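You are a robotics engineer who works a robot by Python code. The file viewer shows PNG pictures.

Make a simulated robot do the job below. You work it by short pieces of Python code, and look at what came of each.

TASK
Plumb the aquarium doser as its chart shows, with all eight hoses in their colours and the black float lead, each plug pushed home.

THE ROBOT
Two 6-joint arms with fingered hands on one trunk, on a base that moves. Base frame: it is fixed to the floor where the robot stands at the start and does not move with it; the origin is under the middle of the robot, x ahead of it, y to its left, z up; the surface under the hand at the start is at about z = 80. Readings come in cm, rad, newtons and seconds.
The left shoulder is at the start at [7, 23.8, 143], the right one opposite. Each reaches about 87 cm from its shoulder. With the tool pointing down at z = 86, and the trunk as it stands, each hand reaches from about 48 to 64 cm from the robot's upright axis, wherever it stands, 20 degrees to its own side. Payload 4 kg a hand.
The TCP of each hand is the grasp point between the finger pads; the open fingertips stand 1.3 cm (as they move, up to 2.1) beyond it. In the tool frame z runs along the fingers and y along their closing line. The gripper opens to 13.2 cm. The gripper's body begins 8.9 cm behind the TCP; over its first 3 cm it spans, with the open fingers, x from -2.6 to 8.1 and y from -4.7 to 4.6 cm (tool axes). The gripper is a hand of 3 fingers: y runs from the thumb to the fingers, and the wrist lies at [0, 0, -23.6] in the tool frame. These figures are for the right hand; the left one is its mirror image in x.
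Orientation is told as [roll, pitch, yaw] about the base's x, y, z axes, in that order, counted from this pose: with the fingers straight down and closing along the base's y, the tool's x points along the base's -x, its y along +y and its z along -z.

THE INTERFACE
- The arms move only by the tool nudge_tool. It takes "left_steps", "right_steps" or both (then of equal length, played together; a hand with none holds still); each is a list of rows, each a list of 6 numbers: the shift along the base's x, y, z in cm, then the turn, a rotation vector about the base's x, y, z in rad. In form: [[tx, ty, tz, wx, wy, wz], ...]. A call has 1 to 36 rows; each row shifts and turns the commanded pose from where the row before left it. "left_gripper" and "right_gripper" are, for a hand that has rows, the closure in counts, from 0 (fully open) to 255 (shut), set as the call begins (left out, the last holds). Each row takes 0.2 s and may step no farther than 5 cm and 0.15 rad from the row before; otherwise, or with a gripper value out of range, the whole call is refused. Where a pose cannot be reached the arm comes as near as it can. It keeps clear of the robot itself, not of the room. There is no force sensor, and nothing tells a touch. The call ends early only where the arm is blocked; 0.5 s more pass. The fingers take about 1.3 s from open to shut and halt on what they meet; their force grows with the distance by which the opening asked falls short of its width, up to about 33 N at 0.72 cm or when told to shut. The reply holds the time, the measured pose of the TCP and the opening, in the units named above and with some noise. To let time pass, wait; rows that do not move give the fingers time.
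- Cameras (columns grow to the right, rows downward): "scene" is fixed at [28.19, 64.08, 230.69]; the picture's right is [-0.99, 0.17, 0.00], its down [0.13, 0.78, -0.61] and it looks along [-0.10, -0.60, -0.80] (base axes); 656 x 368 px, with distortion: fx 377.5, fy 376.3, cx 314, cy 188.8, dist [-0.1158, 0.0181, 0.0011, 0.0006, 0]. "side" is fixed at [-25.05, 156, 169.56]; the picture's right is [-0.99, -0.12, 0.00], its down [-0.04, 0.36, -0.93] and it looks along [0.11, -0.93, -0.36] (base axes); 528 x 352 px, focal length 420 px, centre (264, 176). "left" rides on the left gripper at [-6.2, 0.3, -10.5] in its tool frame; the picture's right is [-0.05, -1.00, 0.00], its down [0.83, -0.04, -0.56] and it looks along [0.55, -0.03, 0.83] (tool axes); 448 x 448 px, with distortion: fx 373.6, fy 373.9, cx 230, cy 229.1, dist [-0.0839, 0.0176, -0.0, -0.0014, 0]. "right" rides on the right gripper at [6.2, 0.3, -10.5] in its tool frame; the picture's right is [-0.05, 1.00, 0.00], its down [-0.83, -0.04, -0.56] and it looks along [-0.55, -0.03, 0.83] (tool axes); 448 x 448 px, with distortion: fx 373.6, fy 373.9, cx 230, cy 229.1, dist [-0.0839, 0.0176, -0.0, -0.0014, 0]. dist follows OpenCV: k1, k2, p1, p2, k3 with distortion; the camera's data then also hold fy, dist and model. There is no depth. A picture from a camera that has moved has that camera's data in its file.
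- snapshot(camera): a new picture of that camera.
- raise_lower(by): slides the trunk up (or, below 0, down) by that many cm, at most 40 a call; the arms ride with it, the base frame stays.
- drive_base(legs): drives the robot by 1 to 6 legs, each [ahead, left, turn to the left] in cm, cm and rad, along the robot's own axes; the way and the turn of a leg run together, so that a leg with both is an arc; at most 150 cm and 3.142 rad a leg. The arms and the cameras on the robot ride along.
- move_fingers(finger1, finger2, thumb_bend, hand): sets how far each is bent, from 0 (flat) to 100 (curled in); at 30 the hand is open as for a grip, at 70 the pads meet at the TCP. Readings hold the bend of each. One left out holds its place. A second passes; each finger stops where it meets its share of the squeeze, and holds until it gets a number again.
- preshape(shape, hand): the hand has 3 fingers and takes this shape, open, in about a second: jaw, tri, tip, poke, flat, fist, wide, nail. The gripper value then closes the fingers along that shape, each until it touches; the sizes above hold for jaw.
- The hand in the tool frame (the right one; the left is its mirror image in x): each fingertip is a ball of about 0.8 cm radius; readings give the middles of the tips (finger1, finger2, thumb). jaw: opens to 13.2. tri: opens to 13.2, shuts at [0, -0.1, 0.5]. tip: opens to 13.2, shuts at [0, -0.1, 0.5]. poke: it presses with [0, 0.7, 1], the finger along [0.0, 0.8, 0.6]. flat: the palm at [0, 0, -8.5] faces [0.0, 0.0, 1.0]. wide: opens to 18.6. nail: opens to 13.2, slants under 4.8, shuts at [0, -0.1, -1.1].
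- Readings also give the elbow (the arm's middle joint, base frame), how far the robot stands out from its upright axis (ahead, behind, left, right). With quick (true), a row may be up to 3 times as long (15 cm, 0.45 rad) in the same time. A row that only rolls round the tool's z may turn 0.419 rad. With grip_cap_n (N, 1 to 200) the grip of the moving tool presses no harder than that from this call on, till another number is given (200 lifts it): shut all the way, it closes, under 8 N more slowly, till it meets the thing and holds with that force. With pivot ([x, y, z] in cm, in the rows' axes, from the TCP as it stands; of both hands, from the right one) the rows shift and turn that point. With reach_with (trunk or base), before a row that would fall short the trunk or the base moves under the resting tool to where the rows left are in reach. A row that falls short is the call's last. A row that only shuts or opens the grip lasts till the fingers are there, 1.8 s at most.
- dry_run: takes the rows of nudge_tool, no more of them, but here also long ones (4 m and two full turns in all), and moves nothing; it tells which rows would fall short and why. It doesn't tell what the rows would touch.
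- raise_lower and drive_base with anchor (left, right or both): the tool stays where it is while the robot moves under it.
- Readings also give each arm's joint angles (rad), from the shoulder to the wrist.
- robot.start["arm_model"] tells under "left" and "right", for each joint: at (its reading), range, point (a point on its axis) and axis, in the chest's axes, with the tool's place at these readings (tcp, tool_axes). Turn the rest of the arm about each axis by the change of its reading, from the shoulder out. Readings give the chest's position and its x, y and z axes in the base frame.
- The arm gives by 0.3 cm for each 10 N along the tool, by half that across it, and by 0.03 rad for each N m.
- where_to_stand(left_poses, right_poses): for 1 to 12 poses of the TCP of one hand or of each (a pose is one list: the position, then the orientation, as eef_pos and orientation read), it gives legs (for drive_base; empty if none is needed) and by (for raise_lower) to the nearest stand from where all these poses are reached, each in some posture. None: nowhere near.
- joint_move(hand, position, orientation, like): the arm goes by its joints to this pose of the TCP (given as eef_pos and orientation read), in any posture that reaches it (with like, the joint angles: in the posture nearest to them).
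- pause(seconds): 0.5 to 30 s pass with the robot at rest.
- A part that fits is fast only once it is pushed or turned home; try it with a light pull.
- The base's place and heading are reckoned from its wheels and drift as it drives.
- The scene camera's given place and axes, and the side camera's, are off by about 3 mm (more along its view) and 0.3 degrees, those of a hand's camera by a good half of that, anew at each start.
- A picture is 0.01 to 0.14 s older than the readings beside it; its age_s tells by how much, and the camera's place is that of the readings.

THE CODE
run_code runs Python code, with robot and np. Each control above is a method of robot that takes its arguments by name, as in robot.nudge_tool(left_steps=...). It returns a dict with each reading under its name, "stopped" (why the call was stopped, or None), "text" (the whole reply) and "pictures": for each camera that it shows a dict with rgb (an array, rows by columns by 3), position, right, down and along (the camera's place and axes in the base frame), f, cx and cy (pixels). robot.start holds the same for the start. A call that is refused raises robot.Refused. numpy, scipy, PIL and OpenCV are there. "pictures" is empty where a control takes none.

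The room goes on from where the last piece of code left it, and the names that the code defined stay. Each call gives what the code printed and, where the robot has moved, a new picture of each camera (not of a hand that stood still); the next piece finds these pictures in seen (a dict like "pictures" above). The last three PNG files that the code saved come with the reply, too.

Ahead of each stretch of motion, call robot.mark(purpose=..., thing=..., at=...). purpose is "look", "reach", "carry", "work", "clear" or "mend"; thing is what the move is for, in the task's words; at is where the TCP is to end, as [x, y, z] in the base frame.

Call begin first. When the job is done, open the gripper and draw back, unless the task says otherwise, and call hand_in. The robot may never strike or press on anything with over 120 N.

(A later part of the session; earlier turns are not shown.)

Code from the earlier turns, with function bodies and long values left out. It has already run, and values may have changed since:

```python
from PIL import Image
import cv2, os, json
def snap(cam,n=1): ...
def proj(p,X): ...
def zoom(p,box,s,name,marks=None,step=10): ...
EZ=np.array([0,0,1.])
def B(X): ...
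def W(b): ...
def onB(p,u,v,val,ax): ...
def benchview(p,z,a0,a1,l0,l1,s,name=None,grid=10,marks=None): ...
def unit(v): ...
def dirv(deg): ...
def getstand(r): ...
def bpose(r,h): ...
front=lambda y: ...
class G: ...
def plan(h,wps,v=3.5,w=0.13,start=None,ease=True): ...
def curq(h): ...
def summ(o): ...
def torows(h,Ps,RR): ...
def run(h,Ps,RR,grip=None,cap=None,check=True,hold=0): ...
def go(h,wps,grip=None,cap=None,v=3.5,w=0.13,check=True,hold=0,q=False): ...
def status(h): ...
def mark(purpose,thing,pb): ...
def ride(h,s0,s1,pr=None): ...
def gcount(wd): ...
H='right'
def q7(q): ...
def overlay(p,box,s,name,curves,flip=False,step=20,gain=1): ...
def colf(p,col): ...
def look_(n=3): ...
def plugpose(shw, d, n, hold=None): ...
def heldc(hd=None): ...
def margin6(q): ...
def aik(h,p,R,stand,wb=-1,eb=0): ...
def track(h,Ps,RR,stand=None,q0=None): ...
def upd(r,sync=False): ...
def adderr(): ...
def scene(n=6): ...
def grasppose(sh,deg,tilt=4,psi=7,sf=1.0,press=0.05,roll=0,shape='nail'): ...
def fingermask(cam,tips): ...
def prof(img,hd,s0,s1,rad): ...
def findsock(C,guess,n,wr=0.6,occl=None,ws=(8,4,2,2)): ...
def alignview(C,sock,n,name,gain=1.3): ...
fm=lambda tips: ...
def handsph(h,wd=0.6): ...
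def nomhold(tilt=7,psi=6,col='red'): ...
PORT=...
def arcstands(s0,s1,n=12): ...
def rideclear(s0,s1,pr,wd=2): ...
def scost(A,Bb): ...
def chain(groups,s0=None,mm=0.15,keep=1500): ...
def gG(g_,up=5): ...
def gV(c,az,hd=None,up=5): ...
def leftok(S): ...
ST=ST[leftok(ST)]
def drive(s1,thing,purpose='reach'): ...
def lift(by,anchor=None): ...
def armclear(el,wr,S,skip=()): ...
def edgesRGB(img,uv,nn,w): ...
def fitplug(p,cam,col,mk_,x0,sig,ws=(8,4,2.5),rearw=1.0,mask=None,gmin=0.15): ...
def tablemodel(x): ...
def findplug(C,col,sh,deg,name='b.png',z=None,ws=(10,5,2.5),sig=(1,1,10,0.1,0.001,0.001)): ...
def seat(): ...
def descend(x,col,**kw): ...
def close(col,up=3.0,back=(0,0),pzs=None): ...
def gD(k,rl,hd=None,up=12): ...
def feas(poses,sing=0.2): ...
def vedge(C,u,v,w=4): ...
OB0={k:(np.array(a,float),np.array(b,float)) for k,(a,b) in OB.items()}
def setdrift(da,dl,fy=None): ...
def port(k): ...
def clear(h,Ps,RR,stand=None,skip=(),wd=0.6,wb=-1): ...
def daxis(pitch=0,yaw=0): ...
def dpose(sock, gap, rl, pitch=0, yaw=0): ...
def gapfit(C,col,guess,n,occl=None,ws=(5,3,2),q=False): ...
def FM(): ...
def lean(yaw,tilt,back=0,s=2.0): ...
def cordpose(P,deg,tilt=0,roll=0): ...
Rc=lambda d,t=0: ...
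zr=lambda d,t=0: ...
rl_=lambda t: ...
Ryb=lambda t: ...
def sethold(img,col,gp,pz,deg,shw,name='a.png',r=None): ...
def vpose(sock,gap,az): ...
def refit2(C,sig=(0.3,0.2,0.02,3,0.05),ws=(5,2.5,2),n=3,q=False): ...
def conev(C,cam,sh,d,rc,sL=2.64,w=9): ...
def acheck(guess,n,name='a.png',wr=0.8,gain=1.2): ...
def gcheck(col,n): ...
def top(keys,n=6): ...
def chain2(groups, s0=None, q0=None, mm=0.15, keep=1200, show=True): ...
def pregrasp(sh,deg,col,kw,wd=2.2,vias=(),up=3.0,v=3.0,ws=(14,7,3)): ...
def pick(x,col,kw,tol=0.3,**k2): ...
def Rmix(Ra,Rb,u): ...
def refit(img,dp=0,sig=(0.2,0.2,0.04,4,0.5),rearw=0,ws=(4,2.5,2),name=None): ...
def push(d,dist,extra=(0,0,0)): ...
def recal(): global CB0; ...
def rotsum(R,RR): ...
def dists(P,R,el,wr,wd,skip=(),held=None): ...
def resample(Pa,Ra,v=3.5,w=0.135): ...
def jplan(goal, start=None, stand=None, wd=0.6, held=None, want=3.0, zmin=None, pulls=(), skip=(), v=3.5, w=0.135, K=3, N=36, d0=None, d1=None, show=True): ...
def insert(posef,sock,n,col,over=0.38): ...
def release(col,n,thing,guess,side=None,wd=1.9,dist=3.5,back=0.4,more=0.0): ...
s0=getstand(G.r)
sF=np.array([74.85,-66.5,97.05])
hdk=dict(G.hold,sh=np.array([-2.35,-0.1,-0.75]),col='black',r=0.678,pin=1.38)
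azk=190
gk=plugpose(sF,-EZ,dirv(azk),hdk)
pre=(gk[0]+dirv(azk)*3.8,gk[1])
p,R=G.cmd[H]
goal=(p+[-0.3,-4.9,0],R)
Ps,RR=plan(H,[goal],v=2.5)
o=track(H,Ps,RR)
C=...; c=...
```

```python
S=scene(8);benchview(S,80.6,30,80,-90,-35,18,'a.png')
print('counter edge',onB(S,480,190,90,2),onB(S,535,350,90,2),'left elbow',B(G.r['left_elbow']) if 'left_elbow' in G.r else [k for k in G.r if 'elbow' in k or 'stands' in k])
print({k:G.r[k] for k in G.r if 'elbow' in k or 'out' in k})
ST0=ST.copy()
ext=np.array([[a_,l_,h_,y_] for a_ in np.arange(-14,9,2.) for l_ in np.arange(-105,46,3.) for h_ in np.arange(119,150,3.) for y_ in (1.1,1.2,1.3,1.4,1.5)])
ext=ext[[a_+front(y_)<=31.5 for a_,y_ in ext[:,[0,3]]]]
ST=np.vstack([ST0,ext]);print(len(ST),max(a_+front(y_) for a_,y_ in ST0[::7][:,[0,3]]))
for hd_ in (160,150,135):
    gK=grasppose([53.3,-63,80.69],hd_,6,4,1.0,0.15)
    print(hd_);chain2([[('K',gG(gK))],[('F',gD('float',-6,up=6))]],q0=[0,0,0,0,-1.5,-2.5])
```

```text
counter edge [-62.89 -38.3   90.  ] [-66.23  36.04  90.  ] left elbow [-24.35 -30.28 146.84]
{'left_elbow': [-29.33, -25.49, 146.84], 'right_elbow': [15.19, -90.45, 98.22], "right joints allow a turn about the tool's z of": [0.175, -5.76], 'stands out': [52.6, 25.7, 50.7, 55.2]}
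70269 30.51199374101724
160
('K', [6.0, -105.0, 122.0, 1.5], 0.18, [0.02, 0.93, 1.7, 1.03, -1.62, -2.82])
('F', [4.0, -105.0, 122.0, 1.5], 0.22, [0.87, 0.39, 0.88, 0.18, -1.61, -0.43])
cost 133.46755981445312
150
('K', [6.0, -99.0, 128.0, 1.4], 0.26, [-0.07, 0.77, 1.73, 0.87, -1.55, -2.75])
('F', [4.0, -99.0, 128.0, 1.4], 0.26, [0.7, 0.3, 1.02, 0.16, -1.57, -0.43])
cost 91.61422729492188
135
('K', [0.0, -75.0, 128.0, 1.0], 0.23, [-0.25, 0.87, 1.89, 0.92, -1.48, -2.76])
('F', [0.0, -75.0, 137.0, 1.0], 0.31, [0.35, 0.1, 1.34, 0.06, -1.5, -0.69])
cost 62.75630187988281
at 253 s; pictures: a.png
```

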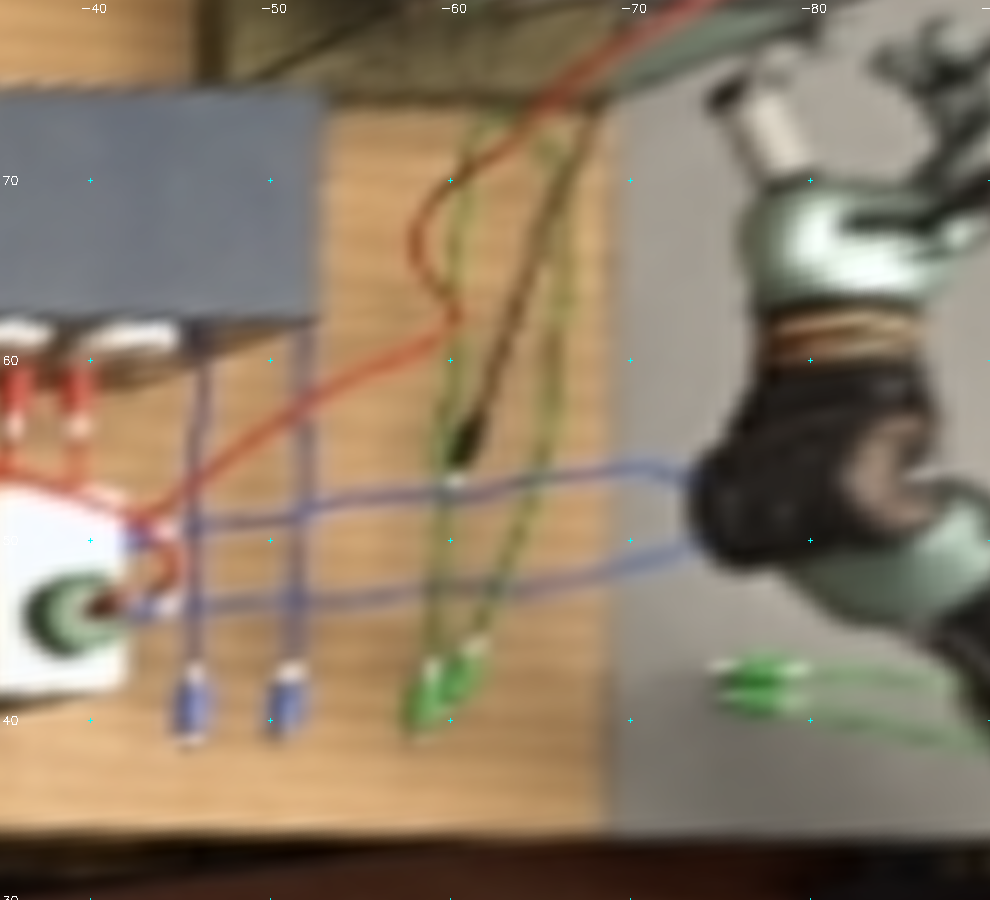

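```python
Sd=snap('side',12)
def cmask(p,col,th):
    f=colf(p,col);f=f-cv2.medianBlur(f.astype(np.float32),5)*0.0
    return f>th
def showboth(pts=None,boxs=(190,130,300,240),boxd=(140,130,240,215),s=7,name='a.png'):
    a=zoom(S['rgb'],boxs,s,None,marks=None if pts is None else proj(S,W(pts)));b=zoom(Sd['rgb'],boxd,s*(boxs[3]-boxs[1])/(boxd[3]-boxd[1]),None,marks=None if pts is None else proj(Sd,W(pts)))
    h=min(len(a),len(b));Image.fromarray(np.hstack([a[:h],b[:h]])).save(name)
showboth()
```

```text
at 253 s; pictures: a.png
```

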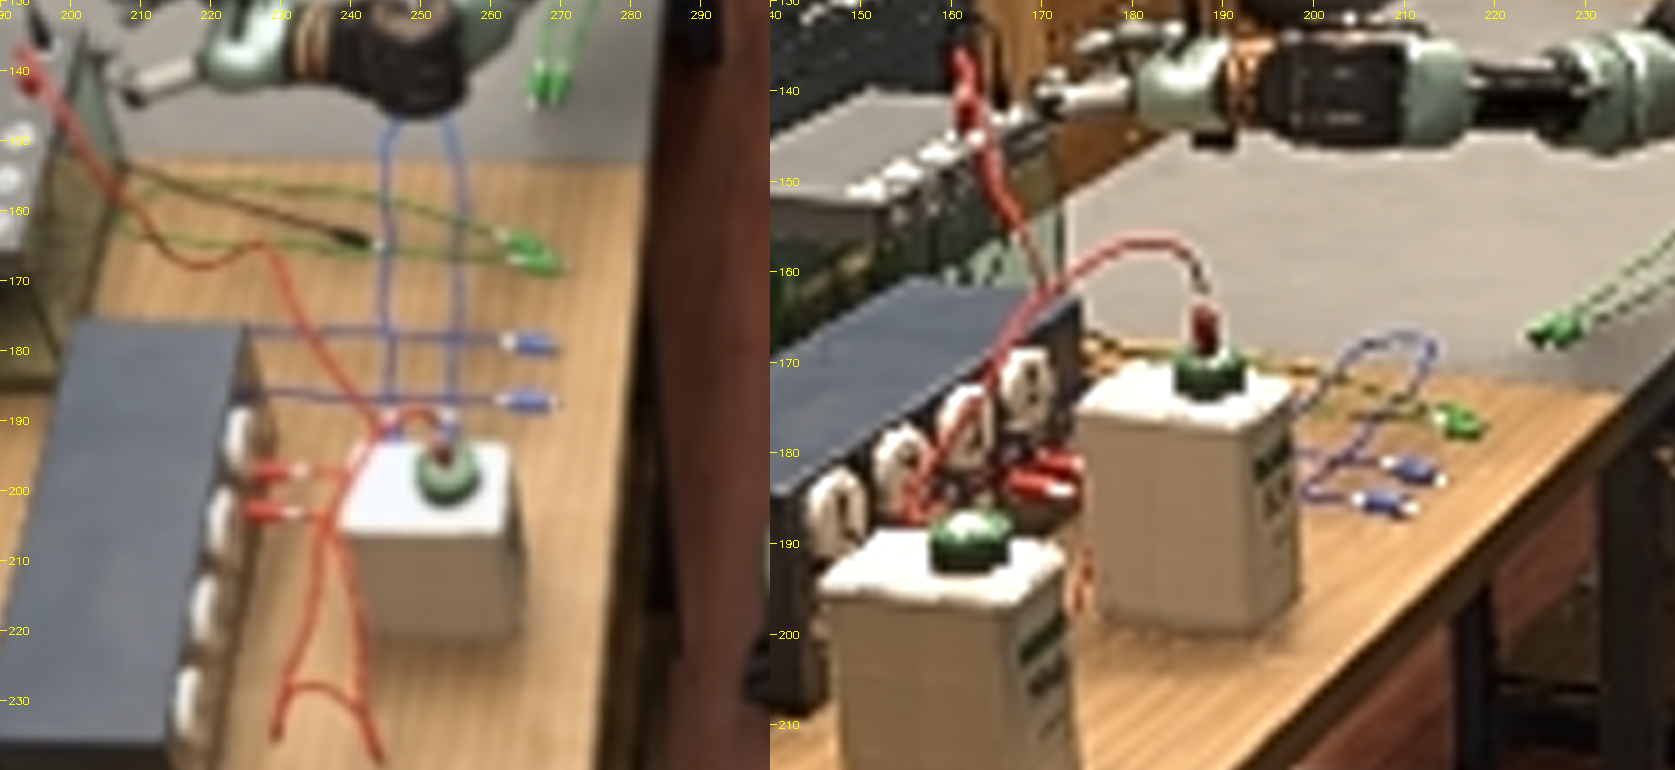

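```python
s0=getstand(G.r)
gK=grasppose([53.3,-63.3,80.69],162,6,-2,1.0,0.15)
MK=feas(gG(gK,6));MF=feas(gD('float',-6,up=6));qK=aik(H,gK[0],gK[1],ST,-1)[0]
M=np.minimum(MK,MF)*(qK[:,5]<0)
for hh in (122,125,128):
    i=np.where(ST[:,2]==hh)[0];i=i[np.argsort(-M[i])[:4]]
    for j in i: print(ST[j].round(2).tolist(),MK[j].round(2),MF[j].round(2),qK[j].round(2))
print([round(front(y_),1) for y_ in (1.0,1.2,1.4,1.5,1.57,1.7)])
for s_ in ([6,-102,129,1.55],[6,-105,129,1.6],[5,-105,129,1.65],[6,-108,129,1.6]):
    print(s_,[(np.round(aik(H,p_,R_,np.array(s_,float),-1)[0],2).tolist(),round(float(aik(H,p_,R_,np.array(s_,float),-1)[1]),2)) for p_,R_ in [gK,gD('float',-6)[0]]])
```

```text
[6.0, -105.0, 122.0, 1.5] 0.19 0.19 [-0.    0.95  1.71  1.05 -1.59 -2.74]
[6.0, -102.0, 122.0, 1.4] 0.18 0.16 [ 0.09  0.78  1.75  0.9  -1.73 -2.82]
[4.0, -105.0, 122.0, 1.5] 0.15 0.22 [ 0.    0.98  1.66  1.08 -1.57 -2.79]
[4.0, -102.0, 122.0, 1.4] 0.14 0.19 [ 0.1   0.82  1.69  0.93 -1.71 -2.86]
[6.0, -105.0, 125.0, 1.5] 0.21 0.24 [-0.    0.87  1.66  0.97 -1.57 -2.8 ]
[4.0, -105.0, 125.0, 1.5] 0.16 0.17 [ 0.01  0.9   1.6   1.   -1.55 -2.84]
[4.0, -99.0, 125.0, 1.4] 0.16 0.18 [-0.05  0.88  1.72  0.98 -1.57 -2.84]
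[6.0, -99.0, 125.0, 1.4] 0.2 0.16 [-0.06  0.84  1.78  0.94 -1.6  -2.8 ]
[6.0, -96.0, 128.0, 1.4] 0.17 0.17 [-0.19  0.89  1.79  0.96 -1.47 -2.8 ]
[6.0, -102.0, 128.0, 1.5] 0.16 0.26 [-0.14  0.92  1.68  1.   -1.44 -2.79]
[6.0, -105.0, 128.0, 1.5] 0.15 0.16 [ 0.    0.8   1.59  0.9  -1.54 -2.85]
[6.0, -99.0, 128.0, 1.4] 0.14 0.23 [-0.06  0.77  1.71  0.87 -1.57 -2.86]
[np.float64(28.3), np.float64(27.1), np.float64(25.2), np.float64(24.0), np.float64(23.0), np.float64(24.7)]
[6, -102, 129, 1.55] [([-0.27, 1.02, 1.68, 1.1, -1.3, -2.74], 0.26), ([0.61, 0.45, 1.06, 0.29, -1.55, -0.34], 0.42)]
[6, -105, 129, 1.6] [([-0.24, 1.03, 1.61, 1.12, -1.29, -2.75], 0.25), ([0.68, 0.49, 0.93, 0.29, -1.5, -0.35], 0.29)]
[5, -105, 129, 1.65] [([-0.42, 1.21, 1.6, 1.3, -1.1, -2.72], 0.28), ([0.62, 0.58, 0.96, 0.38, -1.49, -0.34], 0.32)]
[6, -108, 129, 1.6] [([-0.08, 0.91, 1.52, 1.02, -1.41, -2.82], 0.18), ([0.85, 0.44, 0.66, 0.21, -1.39, -0.4], 0.02)]
at 253 s; pictures: none, as the robot has not moved
```

```python
def run(h,Ps,RR,grip=None,cap=None,check=True,hold=0):
    if check:
        o=track(h,Ps,RR)
        if min(x[1] for x in o)<0.03 or max(x[2] for x in o)>0.6: raise Exception('path: '+summ(o))
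    rows=torows(h,Ps,RR)+[[0.]*6]*hold
    nch=int(np.ceil(len(rows)/36));sz=int(np.ceil(len(rows)/nch))
    for i in range(0,len(rows),sz):
        kw={h+'_steps':rows[i:i+sz]}
        if max(np.linalg.norm(r_[3:]) for r_ in rows[i:i+sz])>0.1495: kw['quick']=True
        if grip is not None and i==0: kw[h+'_gripper']=int(grip)
        if cap is not None and i==0: kw['grip_cap_n']=cap
        r=robot.nudge_tool(**kw);k=min(i+sz,len(Ps))-1;G.cmd[h]=(Ps[k].copy(),RR[k].copy());upd(r)
        if r.get('stopped'): print(r['text']);break
    return r
OB0['pD']=(np.array([68,-61.5,95.]),np.array([77,-53,105.]));OB0['rD']=(np.array([61,-59,80.]),np.array([71,-52,96.]));setdrift(-0.5,-1.0)
s0=getstand(G.r);s1=np.array([5.5,-101,s0[2],1.55])
tgt=(np.array([52,-64.5,89.]),Rc(160,4));goal=ride(H,s1,s0,tgt);print(goal[0],aik(H,*goal,s0,-1)[:2],rideclear(s0,s1,goal))
Ps,RR=jplan(goal,wd=2.0,d0=[-1,-0.4,0.1],w=0.22,zmin=lambda t:88+0*t)
```

```text
[ 57.74 -68.89  89.  ] (array([-0.51,  1.57,  1.99,  1.39, -1.04, -2.37]), np.float64(-1.0)) ({'rD': (1.4, 6, 18)}, 'base front 28.8', 'left hand', array([-29.42, -58.53,  98.08]))
rows 25 minmargin -1.00@23 maxstep 0.30 endq [-0.51  1.57  1.99  1.39 -1.04 -2.37] elbowz 99 {'pD': (-0.9, 0, 16), 'rD': (2.9, 1, 18)} rot 297 of 97 
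   [[69, -66, 101], [63, -67, 102], [60, -64, 100], [58, -62, 96], [56, -61, 92], [55, -60, 90], [54, -61, 89], [56, -64, 88], [58, -69, 89]]
at 253 s; pictures: none, as the robot has not moved
```

```python
import inspect, time
S=scene(6)
benchview(S,80.7,30,92,-115,28,8,'a.png')
zoom(S,(0,0,656,368),2,'b.png',step=50)
C=look_(3);zoom(C,(0,0,448,448),2,'c.png',step=50)
print(getstand(G.r),G.cmd[H][0])
```

```text
[ -1.05 -75.05 128.88   0.99] [ 69.6  -65.69 100.49]
at 253 s; pictures: a.png, b.png, c.png
```

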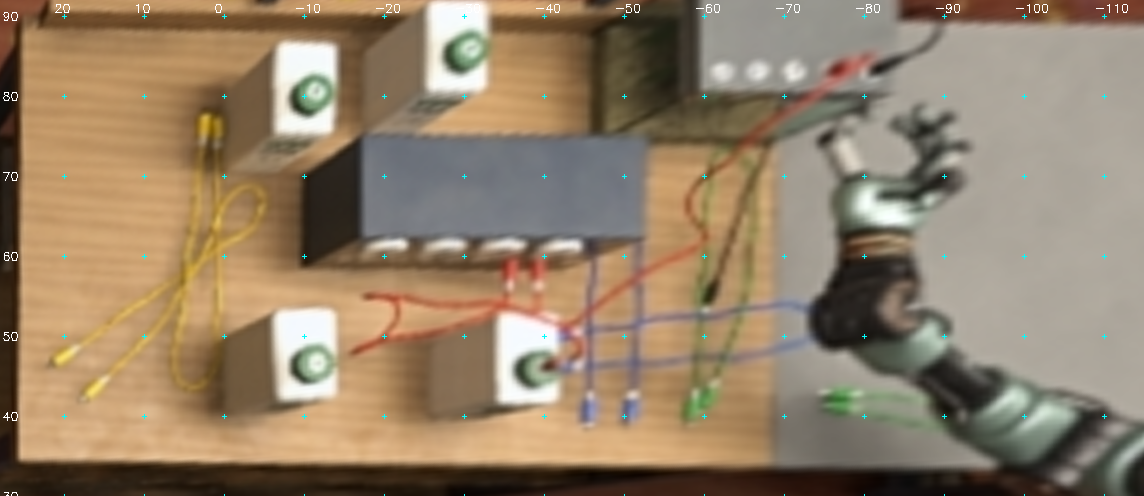

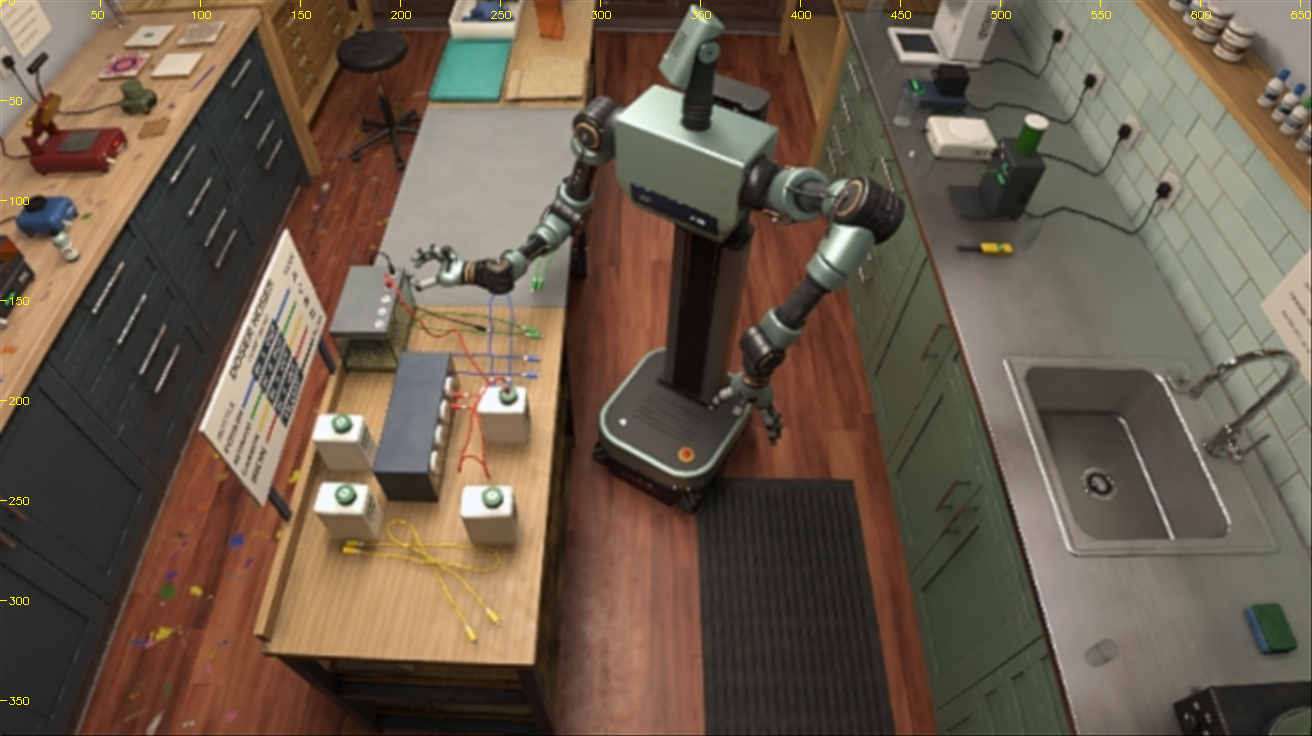

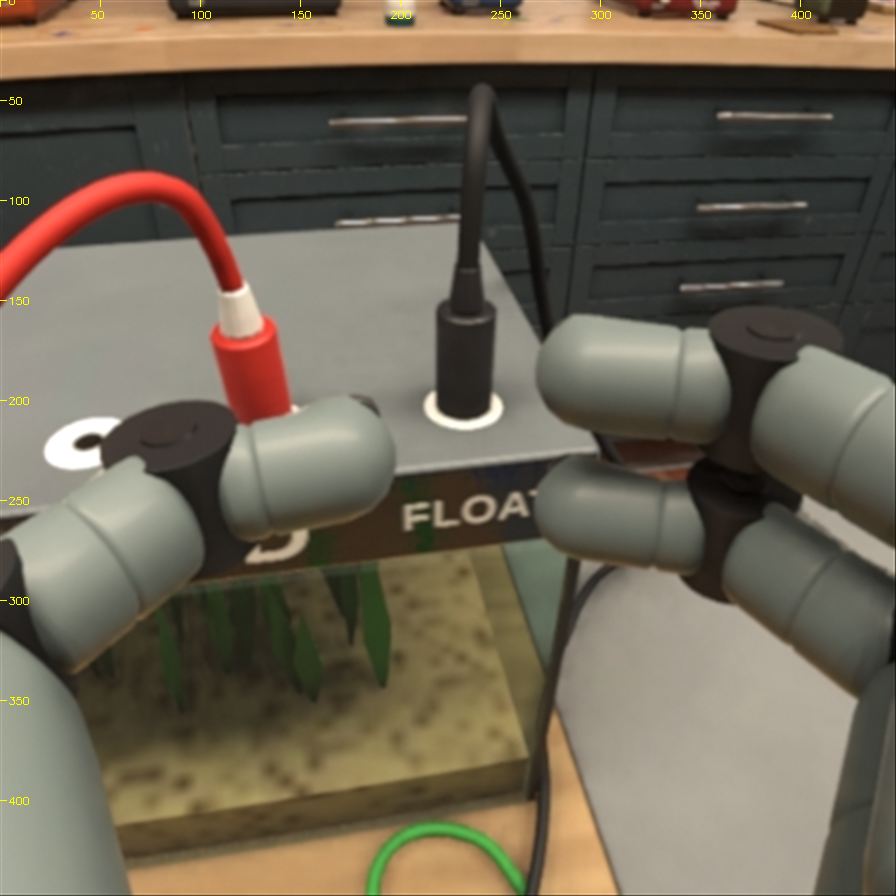

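```python
s1=np.array([5.5,-101,129,1.55]);s0=getstand(G.r)
kw=dict(tilt=6,psi=4,sf=1.0,press=0.15)
g=grasppose([53.3,-61.6,80.7],160,**kw)
for up in (0,3,5,8,11):
    q,m,el,wr=aik(H,g[0]+[0,0,up],g[1],s1,-1);print(up,np.round(q,2),np.round(m,2))
hd=nomhold(col='black');hd['pin']=1.38
for p_,R_ in gD('float',-6,hd): q,m,el,wr=aik(H,p_,R_,s1,-1);print(np.round(p_,1),np.round(q,2),np.round(m,2))
print(PORT.keys(), curq(H))
for s in ([5.5,-101,129,1.55],[3,-101,129,1.5],[3,-104,129,1.5],[1,-104,129,1.4],[5,-106,129,1.55],[0,-106,129,1.3]):
    s=np.array(s,float);o=[aik(H,p_,R_,s,-1) for p_,R_ in [g,(g[0]+[0,0,3],g[1]),(g[0]+[0,0,7],g[1])]+gD('float',-6,hd)]
    print(s,[round(float(x[1]),2) for x in o],np.round(o[0][0],2),np.round(o[3][0],2),'front',s[0]+front(s[3]))
```

```text
0 [-0.22  0.99  1.65  1.08 -1.34 -2.84] 0.16
3 [-0.27  1.12  1.72  1.18 -1.31 -2.77] 0.23
5 [-0.31  1.22  1.76  1.27 -1.27 -2.73] 0.27
8 [-0.52  1.57  1.81  1.54 -1.   -2.66] -1.0
11 [-0.44  1.57  1.86  1.53 -1.08 -2.61] -1.0
[ 55.5 -42.   84.5] [ 0.55  0.48  1.14  0.32 -1.57 -0.32] 0.44
[ 54.  -42.   84.5] [ 0.54  0.46  1.18  0.3  -1.59 -0.3 ] 0.42
[ 54.  -42.   96.5] [ 0.64  0.53  1.38  0.36 -1.89 -0.27] 0.11
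dict_keys(['in1', 'out1', 'in2', 'out2', 'in3', 'out3', 'in4', 'out4', 'float']) [-0.06  0.3   1.87 -1.12 -1.34  2.81]
[   5.5  -101.    129.      1.55] [0.16, 0.23, 0.32, 0.44, 0.42, 0.11] [-0.22  0.99  1.65  1.08 -1.34 -2.84] [ 0.55  0.48  1.14  0.32 -1.57 -0.32] front 28.788100287894295
[   3.  -101.   129.     1.5] [0.04, 0.1, 0.18, 0.36, 0.41, 0.15] [-0.08  0.9   1.55  1.   -1.44 -2.96] [ 0.65  0.43  1.    0.27 -1.53 -0.4 ] front 26.955250635804603
[   3.  -104.   129.     1.5] [-0.02, 0.03, 0.1, 0.13, 0.19, 0.22] [ 0.06  0.8   1.45  0.9  -1.52 -3.02] [ 0.8   0.39  0.77  0.2  -1.44 -0.44] front 26.955250635804603
[   1.  -104.   129.     1.4] [-0.11, -0.13, -0.07, -0.42, -0.17, 0.22] [ 0.27  0.62  1.32  0.7  -1.62  3.11] [ 1.12  0.27  0.22  0.06 -1.19 -0.52] front 26.175836220441816
[   5.   -106.    129.      1.55] [0.04, 0.1, 0.17, 0.12, 0.18, 0.22] [ 0.03  0.82  1.47  0.92 -1.5  -2.96] [ 0.8   0.41  0.76  0.2  -1.44 -0.4 ] front 28.288100287894295
[   0.  -106.   129.     1.3] [0.03, 0.0, -0.04, -1.0, -1.0, -1.0] [ 0.51  0.42  1.1   0.48 -1.64  2.97] [ 1.17  0.17  0.19  0.   -1.19 -0.52] front 26.234798196584922
at 253 s; pictures: none, as the robot has not moved
```

```python
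s1=np.array([6.0,-101,128.88,1.57])
pre=(g[0]+[0,0,5],g[1]);rp=ride(H,s1,s0,pre);print(rp[0],aik(H,rp[0],rp[1],s0,-1)[:2])
Ps,RR=jplan(rp,wd=2.0,want=4.0,w=0.22,d0=[-1,-0.3,0],d1=[0,0,-1],zmin=lambda t:84+12*np.clip((1-t)*3,0,1),K=4)
print(G.pm,G.pc,G.ps)
for i in range(0,len(Ps),3): print(i,np.round(Ps[i],1),np.round(RR[i][:,2],2),clear(H,Ps[i:i+1],RR[i:i+1],wd=2))
print(rideclear(s0,s1,rp))
```

```text
[ 61.08 -69.85  84.92] (array([-0.42,  1.35,  1.78,  1.36, -1.14, -2.68]), np.float64(0.32160207737284363))
rows 28 minmargin 0.10@5 maxstep 0.30 endq [-0.42  1.35  1.78  1.36 -1.14 -2.68] elbowz 99 {'pD': (-0.4, 0, 16), 'rD': (3.7, 0, 18)} rot 329 of 98 
   [[68, -66, 101], [63, -67, 102], [63, -66, 101], [63, -67, 99], [62, -67, 98], [60, -69, 97], [60, -69, 95], [61, -69, 91], [61, -70, 87], [61, -70, 85]]
0.09663726762705505 -0.4 0.29966240384783127
0 [ 67.9 -66.3 101. ] [ 0.97 -0.21 -0.15] {'pD': (-0.4, 0, 16), 'rD': (3.7, 0, 18)}
3 [ 62.6 -66.5 101.8] [ 0.93 -0.04 -0.36] {'rD': (3.9, 0, 17)}
6 [ 62.5 -66.3 100.5] [ 0.9   0.03 -0.44] {}
9 [ 63.2 -66.6  99.1] [ 0.85  0.04 -0.53] {'pD': (3.6, 0, 4)}
12 [ 61.7 -67.4  98.1] [ 0.74 -0.01 -0.67] {}
15 [ 59.7 -68.5  97. ] [ 0.61 -0.08 -0.79] {}
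18 [ 60.1 -68.5  94.7] [ 0.49 -0.09 -0.86] {}
21 [ 61.3 -68.6  90.9] [ 0.34 -0.07 -0.94] {}
24 [ 61.2 -69.5  87.1] [ 0.12 -0.02 -0.99] {}
27 [ 61.1 -69.9  84.9] [-0.07  0.08 -0.99] {}
({'rD': (-1.1, 8, 18), 'pD': (3.6, 6, 30)}, 'base front 29.0', 'left hand', array([-29.76, -59.24,  98.08]))
at 253 s; pictures: none, as the robot has not moved
```

```python
def polyd(poses,line,wd=2):
    line=np.array(line,float);P=np.vstack([line[i]+(line[i+1]-line[i])*u for i in range(len(line)-1) for u in np.linspace(0,1,15)]);L=handsph(H,wd);o=[]
    for p,R in poses:
        C=p+L[:,:3]@R.T;o.append((np.linalg.norm(C[:,None]-P[None],axis=2).min(1)-L[:,3]).min())
    return np.round(o,1)
RED2=np.array([(54,-37,85),(50,-42,83.5),(53,-47,81.5),(62,-60,80.3),(66,-56,88),(71,-56,98),(74,-59,104)])+G.dr
d=polyd([ride(H,s0,s,rp) for s in arcstands(s0,s1)],RED2);print(d, polyd(list(zip(Ps,RR)),RED2))
if d.min()>1.5:
    mark('reach','black float lead, free plug',rp[0])
    run(H,Ps,RR);status(H)
    drive(s1,'black float lead, free plug')
    C=look_(4);zoom(C,(0,0,448,448),2,'c.png',step=50)
    benchview(C,80.5,44,68,-74,-50,30,'b.png',grid=2)
```

```text
[7.7 6.8 6.  5.2 4.6 4.2 3.9 3.8 4.  4.5 5.  5.6 5.7] [ 5.   7.9  9.8 10.9 11.5 11.8 11.3 10.8 10.1  9.7  9.6  9.9 10.4 11.  11.4 11.7 11.8 11.6 11.4 11.3 10.9 10.4 10.2 10.1 10.   8.9  8.   7.7]
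t=258.8 right [ 61.28 -69.55  84.93] err [0.2  0.31 0.01] [0.003, -0.004, 0.0] w 2.01 q [-0.19  1.09  1.71  1.16 -1.41 -2.75] tips [[1.17, 1.78, -1.09], [-1.16, 1.83, -1.12], [-0.01, -1.89, -1.14]]
stand [   5.48 -100.94  128.8     1.58] t 260.9 hand [ 54.36 -61.42  84.69]
at 261 s; pictures: scene, right, left, side, c.png, b.png
```

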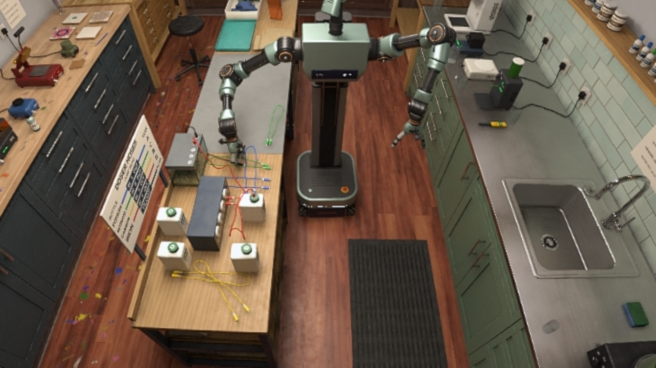

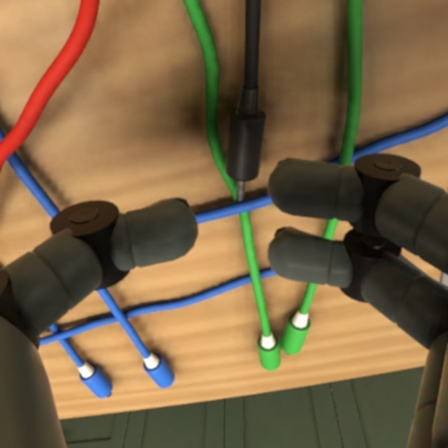

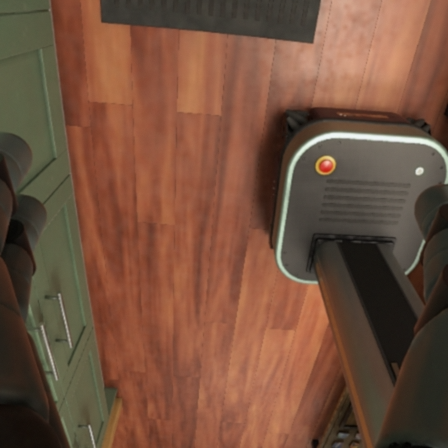

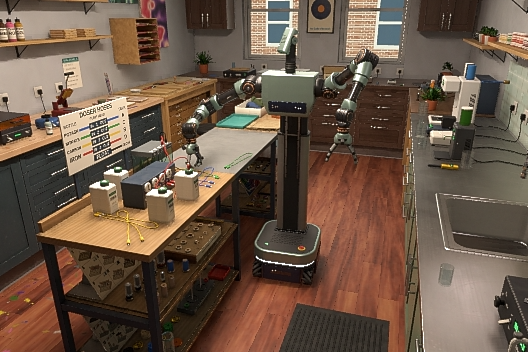

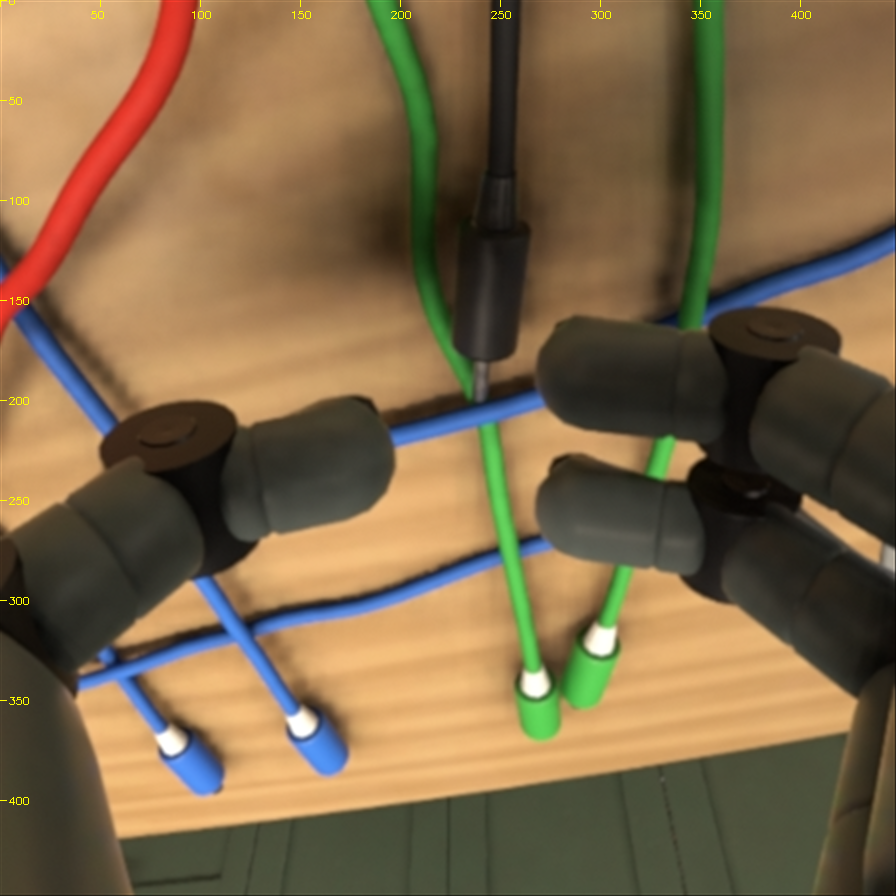

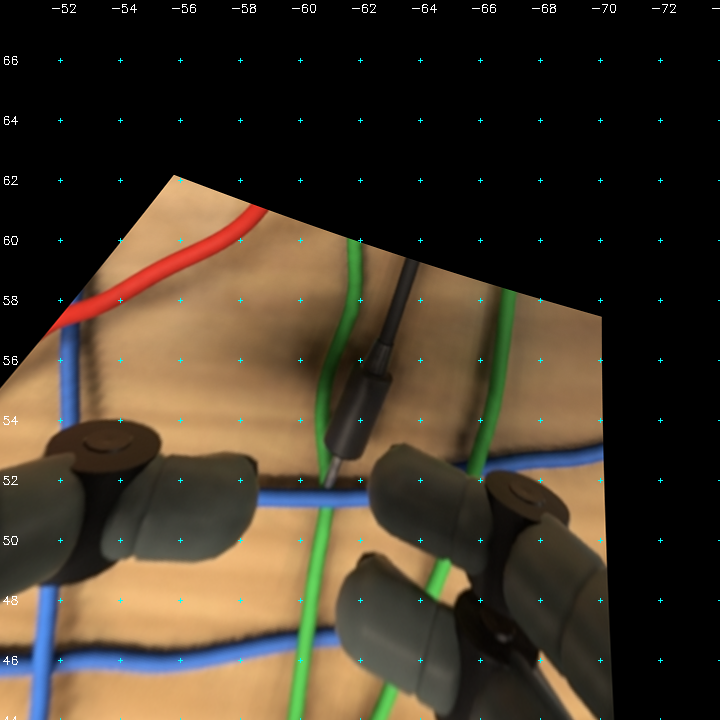

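```python
x=findplug(C,'black',[52.9,-61.4],158,name='a.png',ws=(10,5,2.5))
s=getstand(G.r)
def mq(p,R,s=None):
    q,m,el,wr=aik(H,p,R,getstand(G.r) if s is None else np.array(s,float),-1);return np.round(q,2).tolist(),round(float(m),2)
for P,deg in (((61,-64.3),162),((63,-73),165),((63.5,-76),140),((62,-75),150),((52,-70),165),((50,-69.5),160),((50,-71),150)):
    for tilt in (0,8):
        p,R=cordpose(P,deg,tilt);print(P,deg,tilt,mq(p,R),mq(p+[0,0,5],R)[1],clear(H,[p],[R],wd=1.2,skip=('table',)))
S=scene(6);benchview(S,80.5,34,86,-90,-36,16,'b.png',grid=5)
```

```text
plug [ 53.24 -61.47 157.96   0.67   2.64  80.68] rms 0.23 35
(61, -64.3) 162 0 ([-0.48, 1.32, 1.63, 1.29, -1.09, -2.75], 0.25) -1.0 {'rD': (-1.1, 0, 18), 'pD': (1.4, 0, 30), 'tank': (3.6, 0, 27)}
(61, -64.3) 162 8 ([-0.56, 1.4, 1.54, 1.58, -0.96, -2.94], 0.06) -1.0 {'rD': (-1.1, 0, 18), 'pD': (-0.9, 0, 30), 'tank': (2.1, 0, 27)}
(63, -73) 165 0 ([-0.91, 1.57, 1.75, 1.33, -0.66, -2.56], -1.0) -1.0 {}
(63, -73) 165 8 ([-0.94, 1.57, 1.65, 1.69, -0.57, -2.92], -1.0) -1.0 {}
(63.5, -76) 140 0 ([-1.0, 1.57, 1.79, 1.24, -0.59, -2.03], -1.0) -1.0 {}
(63.5, -76) 140 8 ([-1.07, 1.57, 1.72, 1.48, -0.39, -2.28], -1.0) -1.0 {}
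(62, -75) 150 0 ([-0.97, 1.57, 1.82, 1.21, -0.63, -2.17], -1.0) -1.0 {}
(62, -75) 150 8 ([-1.02, 1.57, 1.74, 1.49, -0.46, -2.45], -1.0) -1.0 {}
(52, -70) 165 0 ([-0.83, 1.57, 2.0, 1.13, -0.82, -2.25], -1.0) -1.0 {}
(52, -70) 165 8 ([-0.86, 1.57, 1.94, 1.32, -0.67, -2.44], -1.0) -1.0 {}
(50, -69.5) 160 0 ([-0.82, 1.57, 2.04, 1.11, -0.85, -2.13], -1.0) -1.0 {}
(50, -69.5) 160 8 ([-0.85, 1.57, 1.99, 1.25, -0.69, -2.27], -1.0) -1.0 {}
(50, -71) 150 0 ([-0.85, 1.57, 2.07, 1.05, -0.83, -1.9], -1.0) -1.0 {}
(50, -71) 150 8 ([-0.9, 1.57, 2.03, 1.12, -0.65, -1.98], -1.0) -1.0 {}
at 261 s; pictures: a.png, b.png
```

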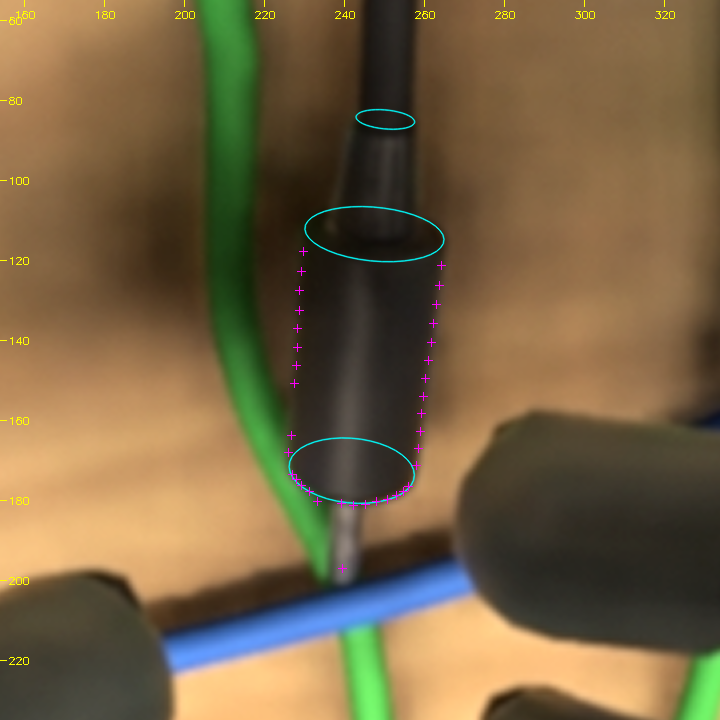

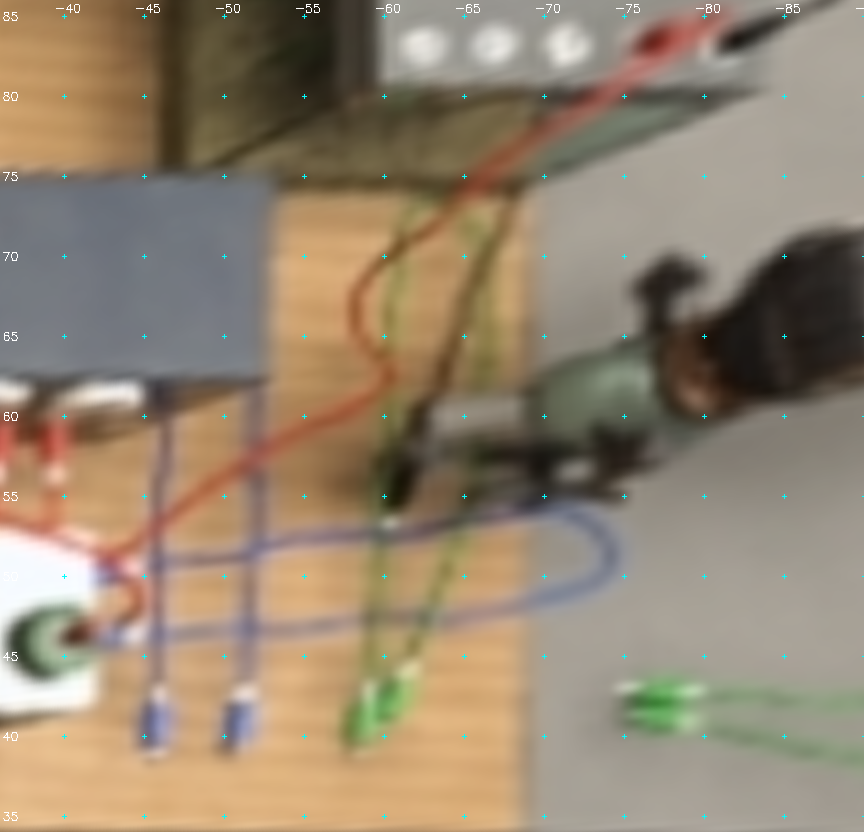

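```python
s=getstand(G.r)
hd=nomhold(col='black');hd['pin']=1.38
def mm(poses,s): return round(min(mq(p,R,s)[1] for p,R in poses),2)
pin_=cordpose((61,-64.3),162,0)
lay=cordpose((63.5,-73.5),158,0);pk=grasppose([56.0,-70.5,80.7],158,**kw)
for dl in (0,-3,-6):
  for dh in (0,4,8,12):
    s2=s+[0,dl,dh,0];print(dl,dh,mm(gG(pin_,4),s2),mm(gG(lay,4),s2),mm(gG(pk,3),s2),mm(gD('float',-6,hd,up=8),s2))
```

```text
0 0 -1.0 -1.0 -1.0 0.22
0 4 0.14 -1.0 -1.0 0.31
0 8 0.05 -1.0 0.1 0.26
0 12 -0.05 0.07 -0.03 0.06
-3 0 0.16 -1.0 -1.0 0.26
-3 4 0.08 -1.0 -1.0 0.2
-3 8 -0.01 -1.0 0.06 0.01
-3 12 -0.1 0.03 -0.06 -1.0
-6 0 0.08 -1.0 -1.0 0.09
-6 4 0.01 -1.0 0.12 -0.12
-6 8 -0.07 0.1 0.01 -1.0
-6 12 -0.12 -0.01 -0.09 -1.0
at 261 s; pictures: none, as the robot has not moved
```

```python
import itertools
def mmv(poses,SS):
    M=np.full(len(SS),9.)
    for p,R in poses:
        q,m,el,wr=aik(H,p,R,SS,-1);M=np.minimum(M,np.minimum(m,1.5-q[:,1]))
    return M
SS=np.array(list(itertools.product([s[0]+d for d in(-6,-4,-2,0,2)],[s[1]+d for d in(0,-2,-4,-6,-8,-10)],[s[2]+d for d in(0,3,6,9,12)],[s[3]+d for d in(-0.2,-0.1,0,0.1)])))
SS=SS[SS[:,0]+front(SS[:,3])<31]
for hp in (162,152):
  for lp,hl in (((63,-73.5),145),((62,-75),135),((60,-73),150)):
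    pin_=cordpose((61,-64.3),hp,0);lay=cordpose(lp,hl+hp-162,0);sh=np.r_[lp,80.7]+dirv(hl)*8.3;pk=grasppose(sh,hl,**kw)
    A=mmv(gG(pin_,4)+gG(lay,3)+gG(pk,3),SS);D=mmv(gD('float',-6,hd,up=8),SS);M=np.minimum(A,D);i=M.argmax();j=A.argmax()
    k=np.where((np.abs(SS[:,[0,1,3]]-s[[0,1,3]]).sum(1)<1e-6))[0]
    print(hp,lp,hl,np.round(sh[:2],1),'all',np.round(SS[i]-s,2),round(M[i],2),'| pick only',np.round(SS[j]-s,2),round(A[j],2),'| lift only',np.round(M[k],2))
```

```text
162 (63, -73.5) 145 [ 56.2 -68.7] all [ 2. -2.  9.  0.] 0.04 | pick only [ 2. -2.  9.  0.] 0.04 | lift only [-1.   -1.   -1.   -1.   -0.05]
162 (62, -75) 135 [ 56.1 -69.1] all [ 2.  0. 12.  0.] 0.0 | pick only [ -6.  -10.    3.   -0.2] 0.06 | lift only [-1.   -1.   -1.   -1.   -0.05]
162 (60, -73) 150 [ 52.8 -68.8] all [ 2. -2.  9.  0.] 0.04 | pick only [ 2. -2.  9.  0.] 0.04 | lift only [-1.   -1.   -1.   -1.   -0.05]
152 (63, -73.5) 145 [ 56.2 -68.7] all [ 2.  0. 12.  0.] 0.14 | pick only [ 2.  0. 12.  0.] 0.18 | lift only [-1.   -1.   -1.   -1.    0.06]
152 (62, -75) 135 [ 56.1 -69.1] all [ 2.  0. 12.  0.] 0.14 | pick only [ 2.  0. 12.  0.] 0.18 | lift only [-1.   -1.   -1.   -1.    0.06]
152 (60, -73) 150 [ 52.8 -68.8] all [ 0.   0.   6.  -0.1] 0.16 | pick only [ 2. -2.  9.  0.] 0.21 | lift only [-1.   -1.   -1.   -1.    0.06]
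at 261 s; pictures: none, as the robot has not moved
```

```python
G.off=np.array([0.1,0.15,0.0])
kr=dict(tilt=3,psi=2,sf=1.1,press=-0.62)
gr=grasppose([x[0],x[1],80.68],x[2],**kr);lat=np.cross(EZ,dirv(x[2]));print(lat,gr[0],mq(*gr))
mark('reach','black float lead, free plug',gr[0])
go(H,[(gr[0]+[0,0,1.6],gr[1]),gr],grip=gcount(1.7),v=1.6)
C=look_(3);x1=findplug(C,'black',x,x[2],name='a.png',ws=(6,3,2))
p,R=bpose(G.r,H);T=p+np.array(G.r['right_fingertips'])@R.T;print(T,(T-[x1[0],x1[1],80.68])@lat)
```

```text
[-0.38 -0.93  0.  ] [ 55.25 -62.42  80.5 ] ([-0.32, 1.11, 1.7, 1.12, -1.27, -2.67], 0.33)
t=262.9 right [ 55.38 -62.68  80.53] err [ 0.14 -0.26  0.03] [0.007, -0.001, 0.001] w 1.65 q [-0.21  0.99  1.64  1.03 -1.37 -2.73] tips [[1.21, 1.55, -1.12], [-1.09, 1.72, -1.07], [0.01, -1.87, -1.14]]
plug [ 53.01 -60.97 156.54   0.68   2.64  80.68] rms 0.28 32
[[ 56.04 -64.58  81.57]
 [ 53.82 -63.96  81.65]
 [ 56.09 -60.96  81.68]] [ 2.21  2.46 -1.16]
at 263 s; pictures: scene, right, side, a.png
```

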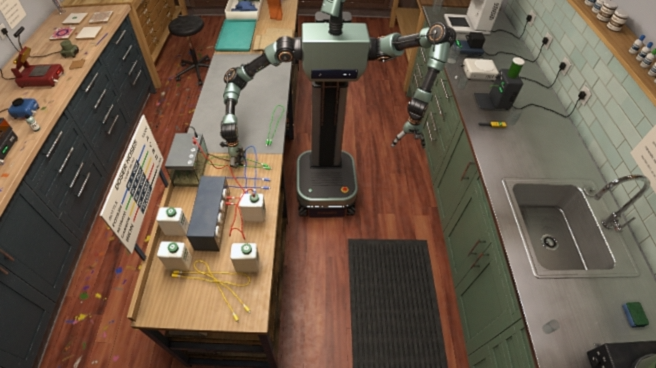

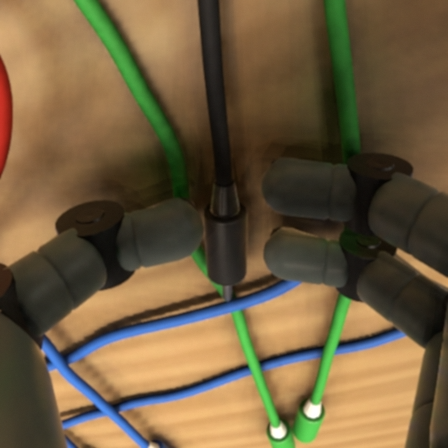

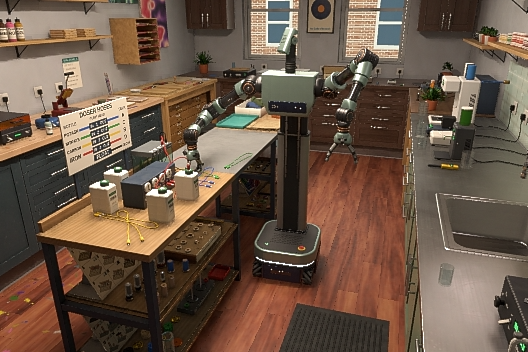

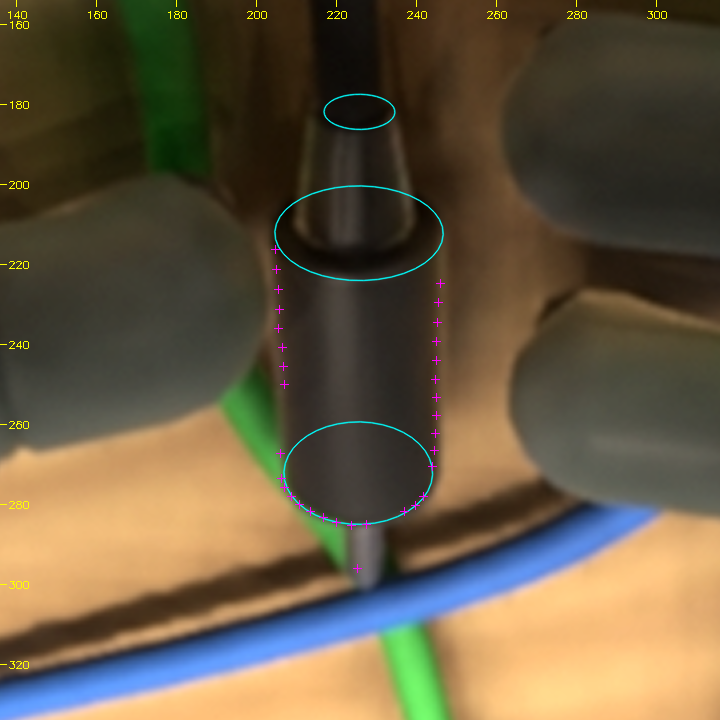

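```python
p,R=G.cmd[H];lat=np.cross(EZ,dirv(x1[2]))
mark('work','black float lead, free plug',p-lat*3.5)
go(H,[(p-lat*0.9+[0,0,-0.2],R),(p-lat*3.5+[0,0,-0.2],R)],v=0.8)
C=look_(3);sh=np.r_[x1[:2],0]-lat*2.4
x2=findplug(C,'black',sh,x1[2]-4,name='a.png',ws=(14,7,3))
p,R=bpose(G.r,H);T=p+np.array(G.r['right_fingertips'])@R.T;print(T,(T-[x2[0],x2[1],80.68])@lat)
benchview(C,80.4,42,66,-72,-48,30,'b.png',grid=2)
```

```text
t=264.6 right [ 56.79 -59.4   80.56] err [ 0.14 -0.19  0.26] [0.007, -0.001, 0.001] w 1.66 q [-0.03  0.89  1.5   0.94 -1.47 -2.85] tips [[1.21, 1.55, -1.12], [-1.09, 1.72, -1.07], [0.01, -1.87, -1.14]]
plug [ 54.27 -58.37 144.56   0.72   2.64  80.68] rms 1.22 22
[[ 57.45 -61.3   81.6 ]
 [ 55.23 -60.68  81.68]
 [ 57.49 -57.68  81.71]] [ 1.42  1.73 -1.92]
at 265 s; pictures: scene, right, side, a.png, b.png
```

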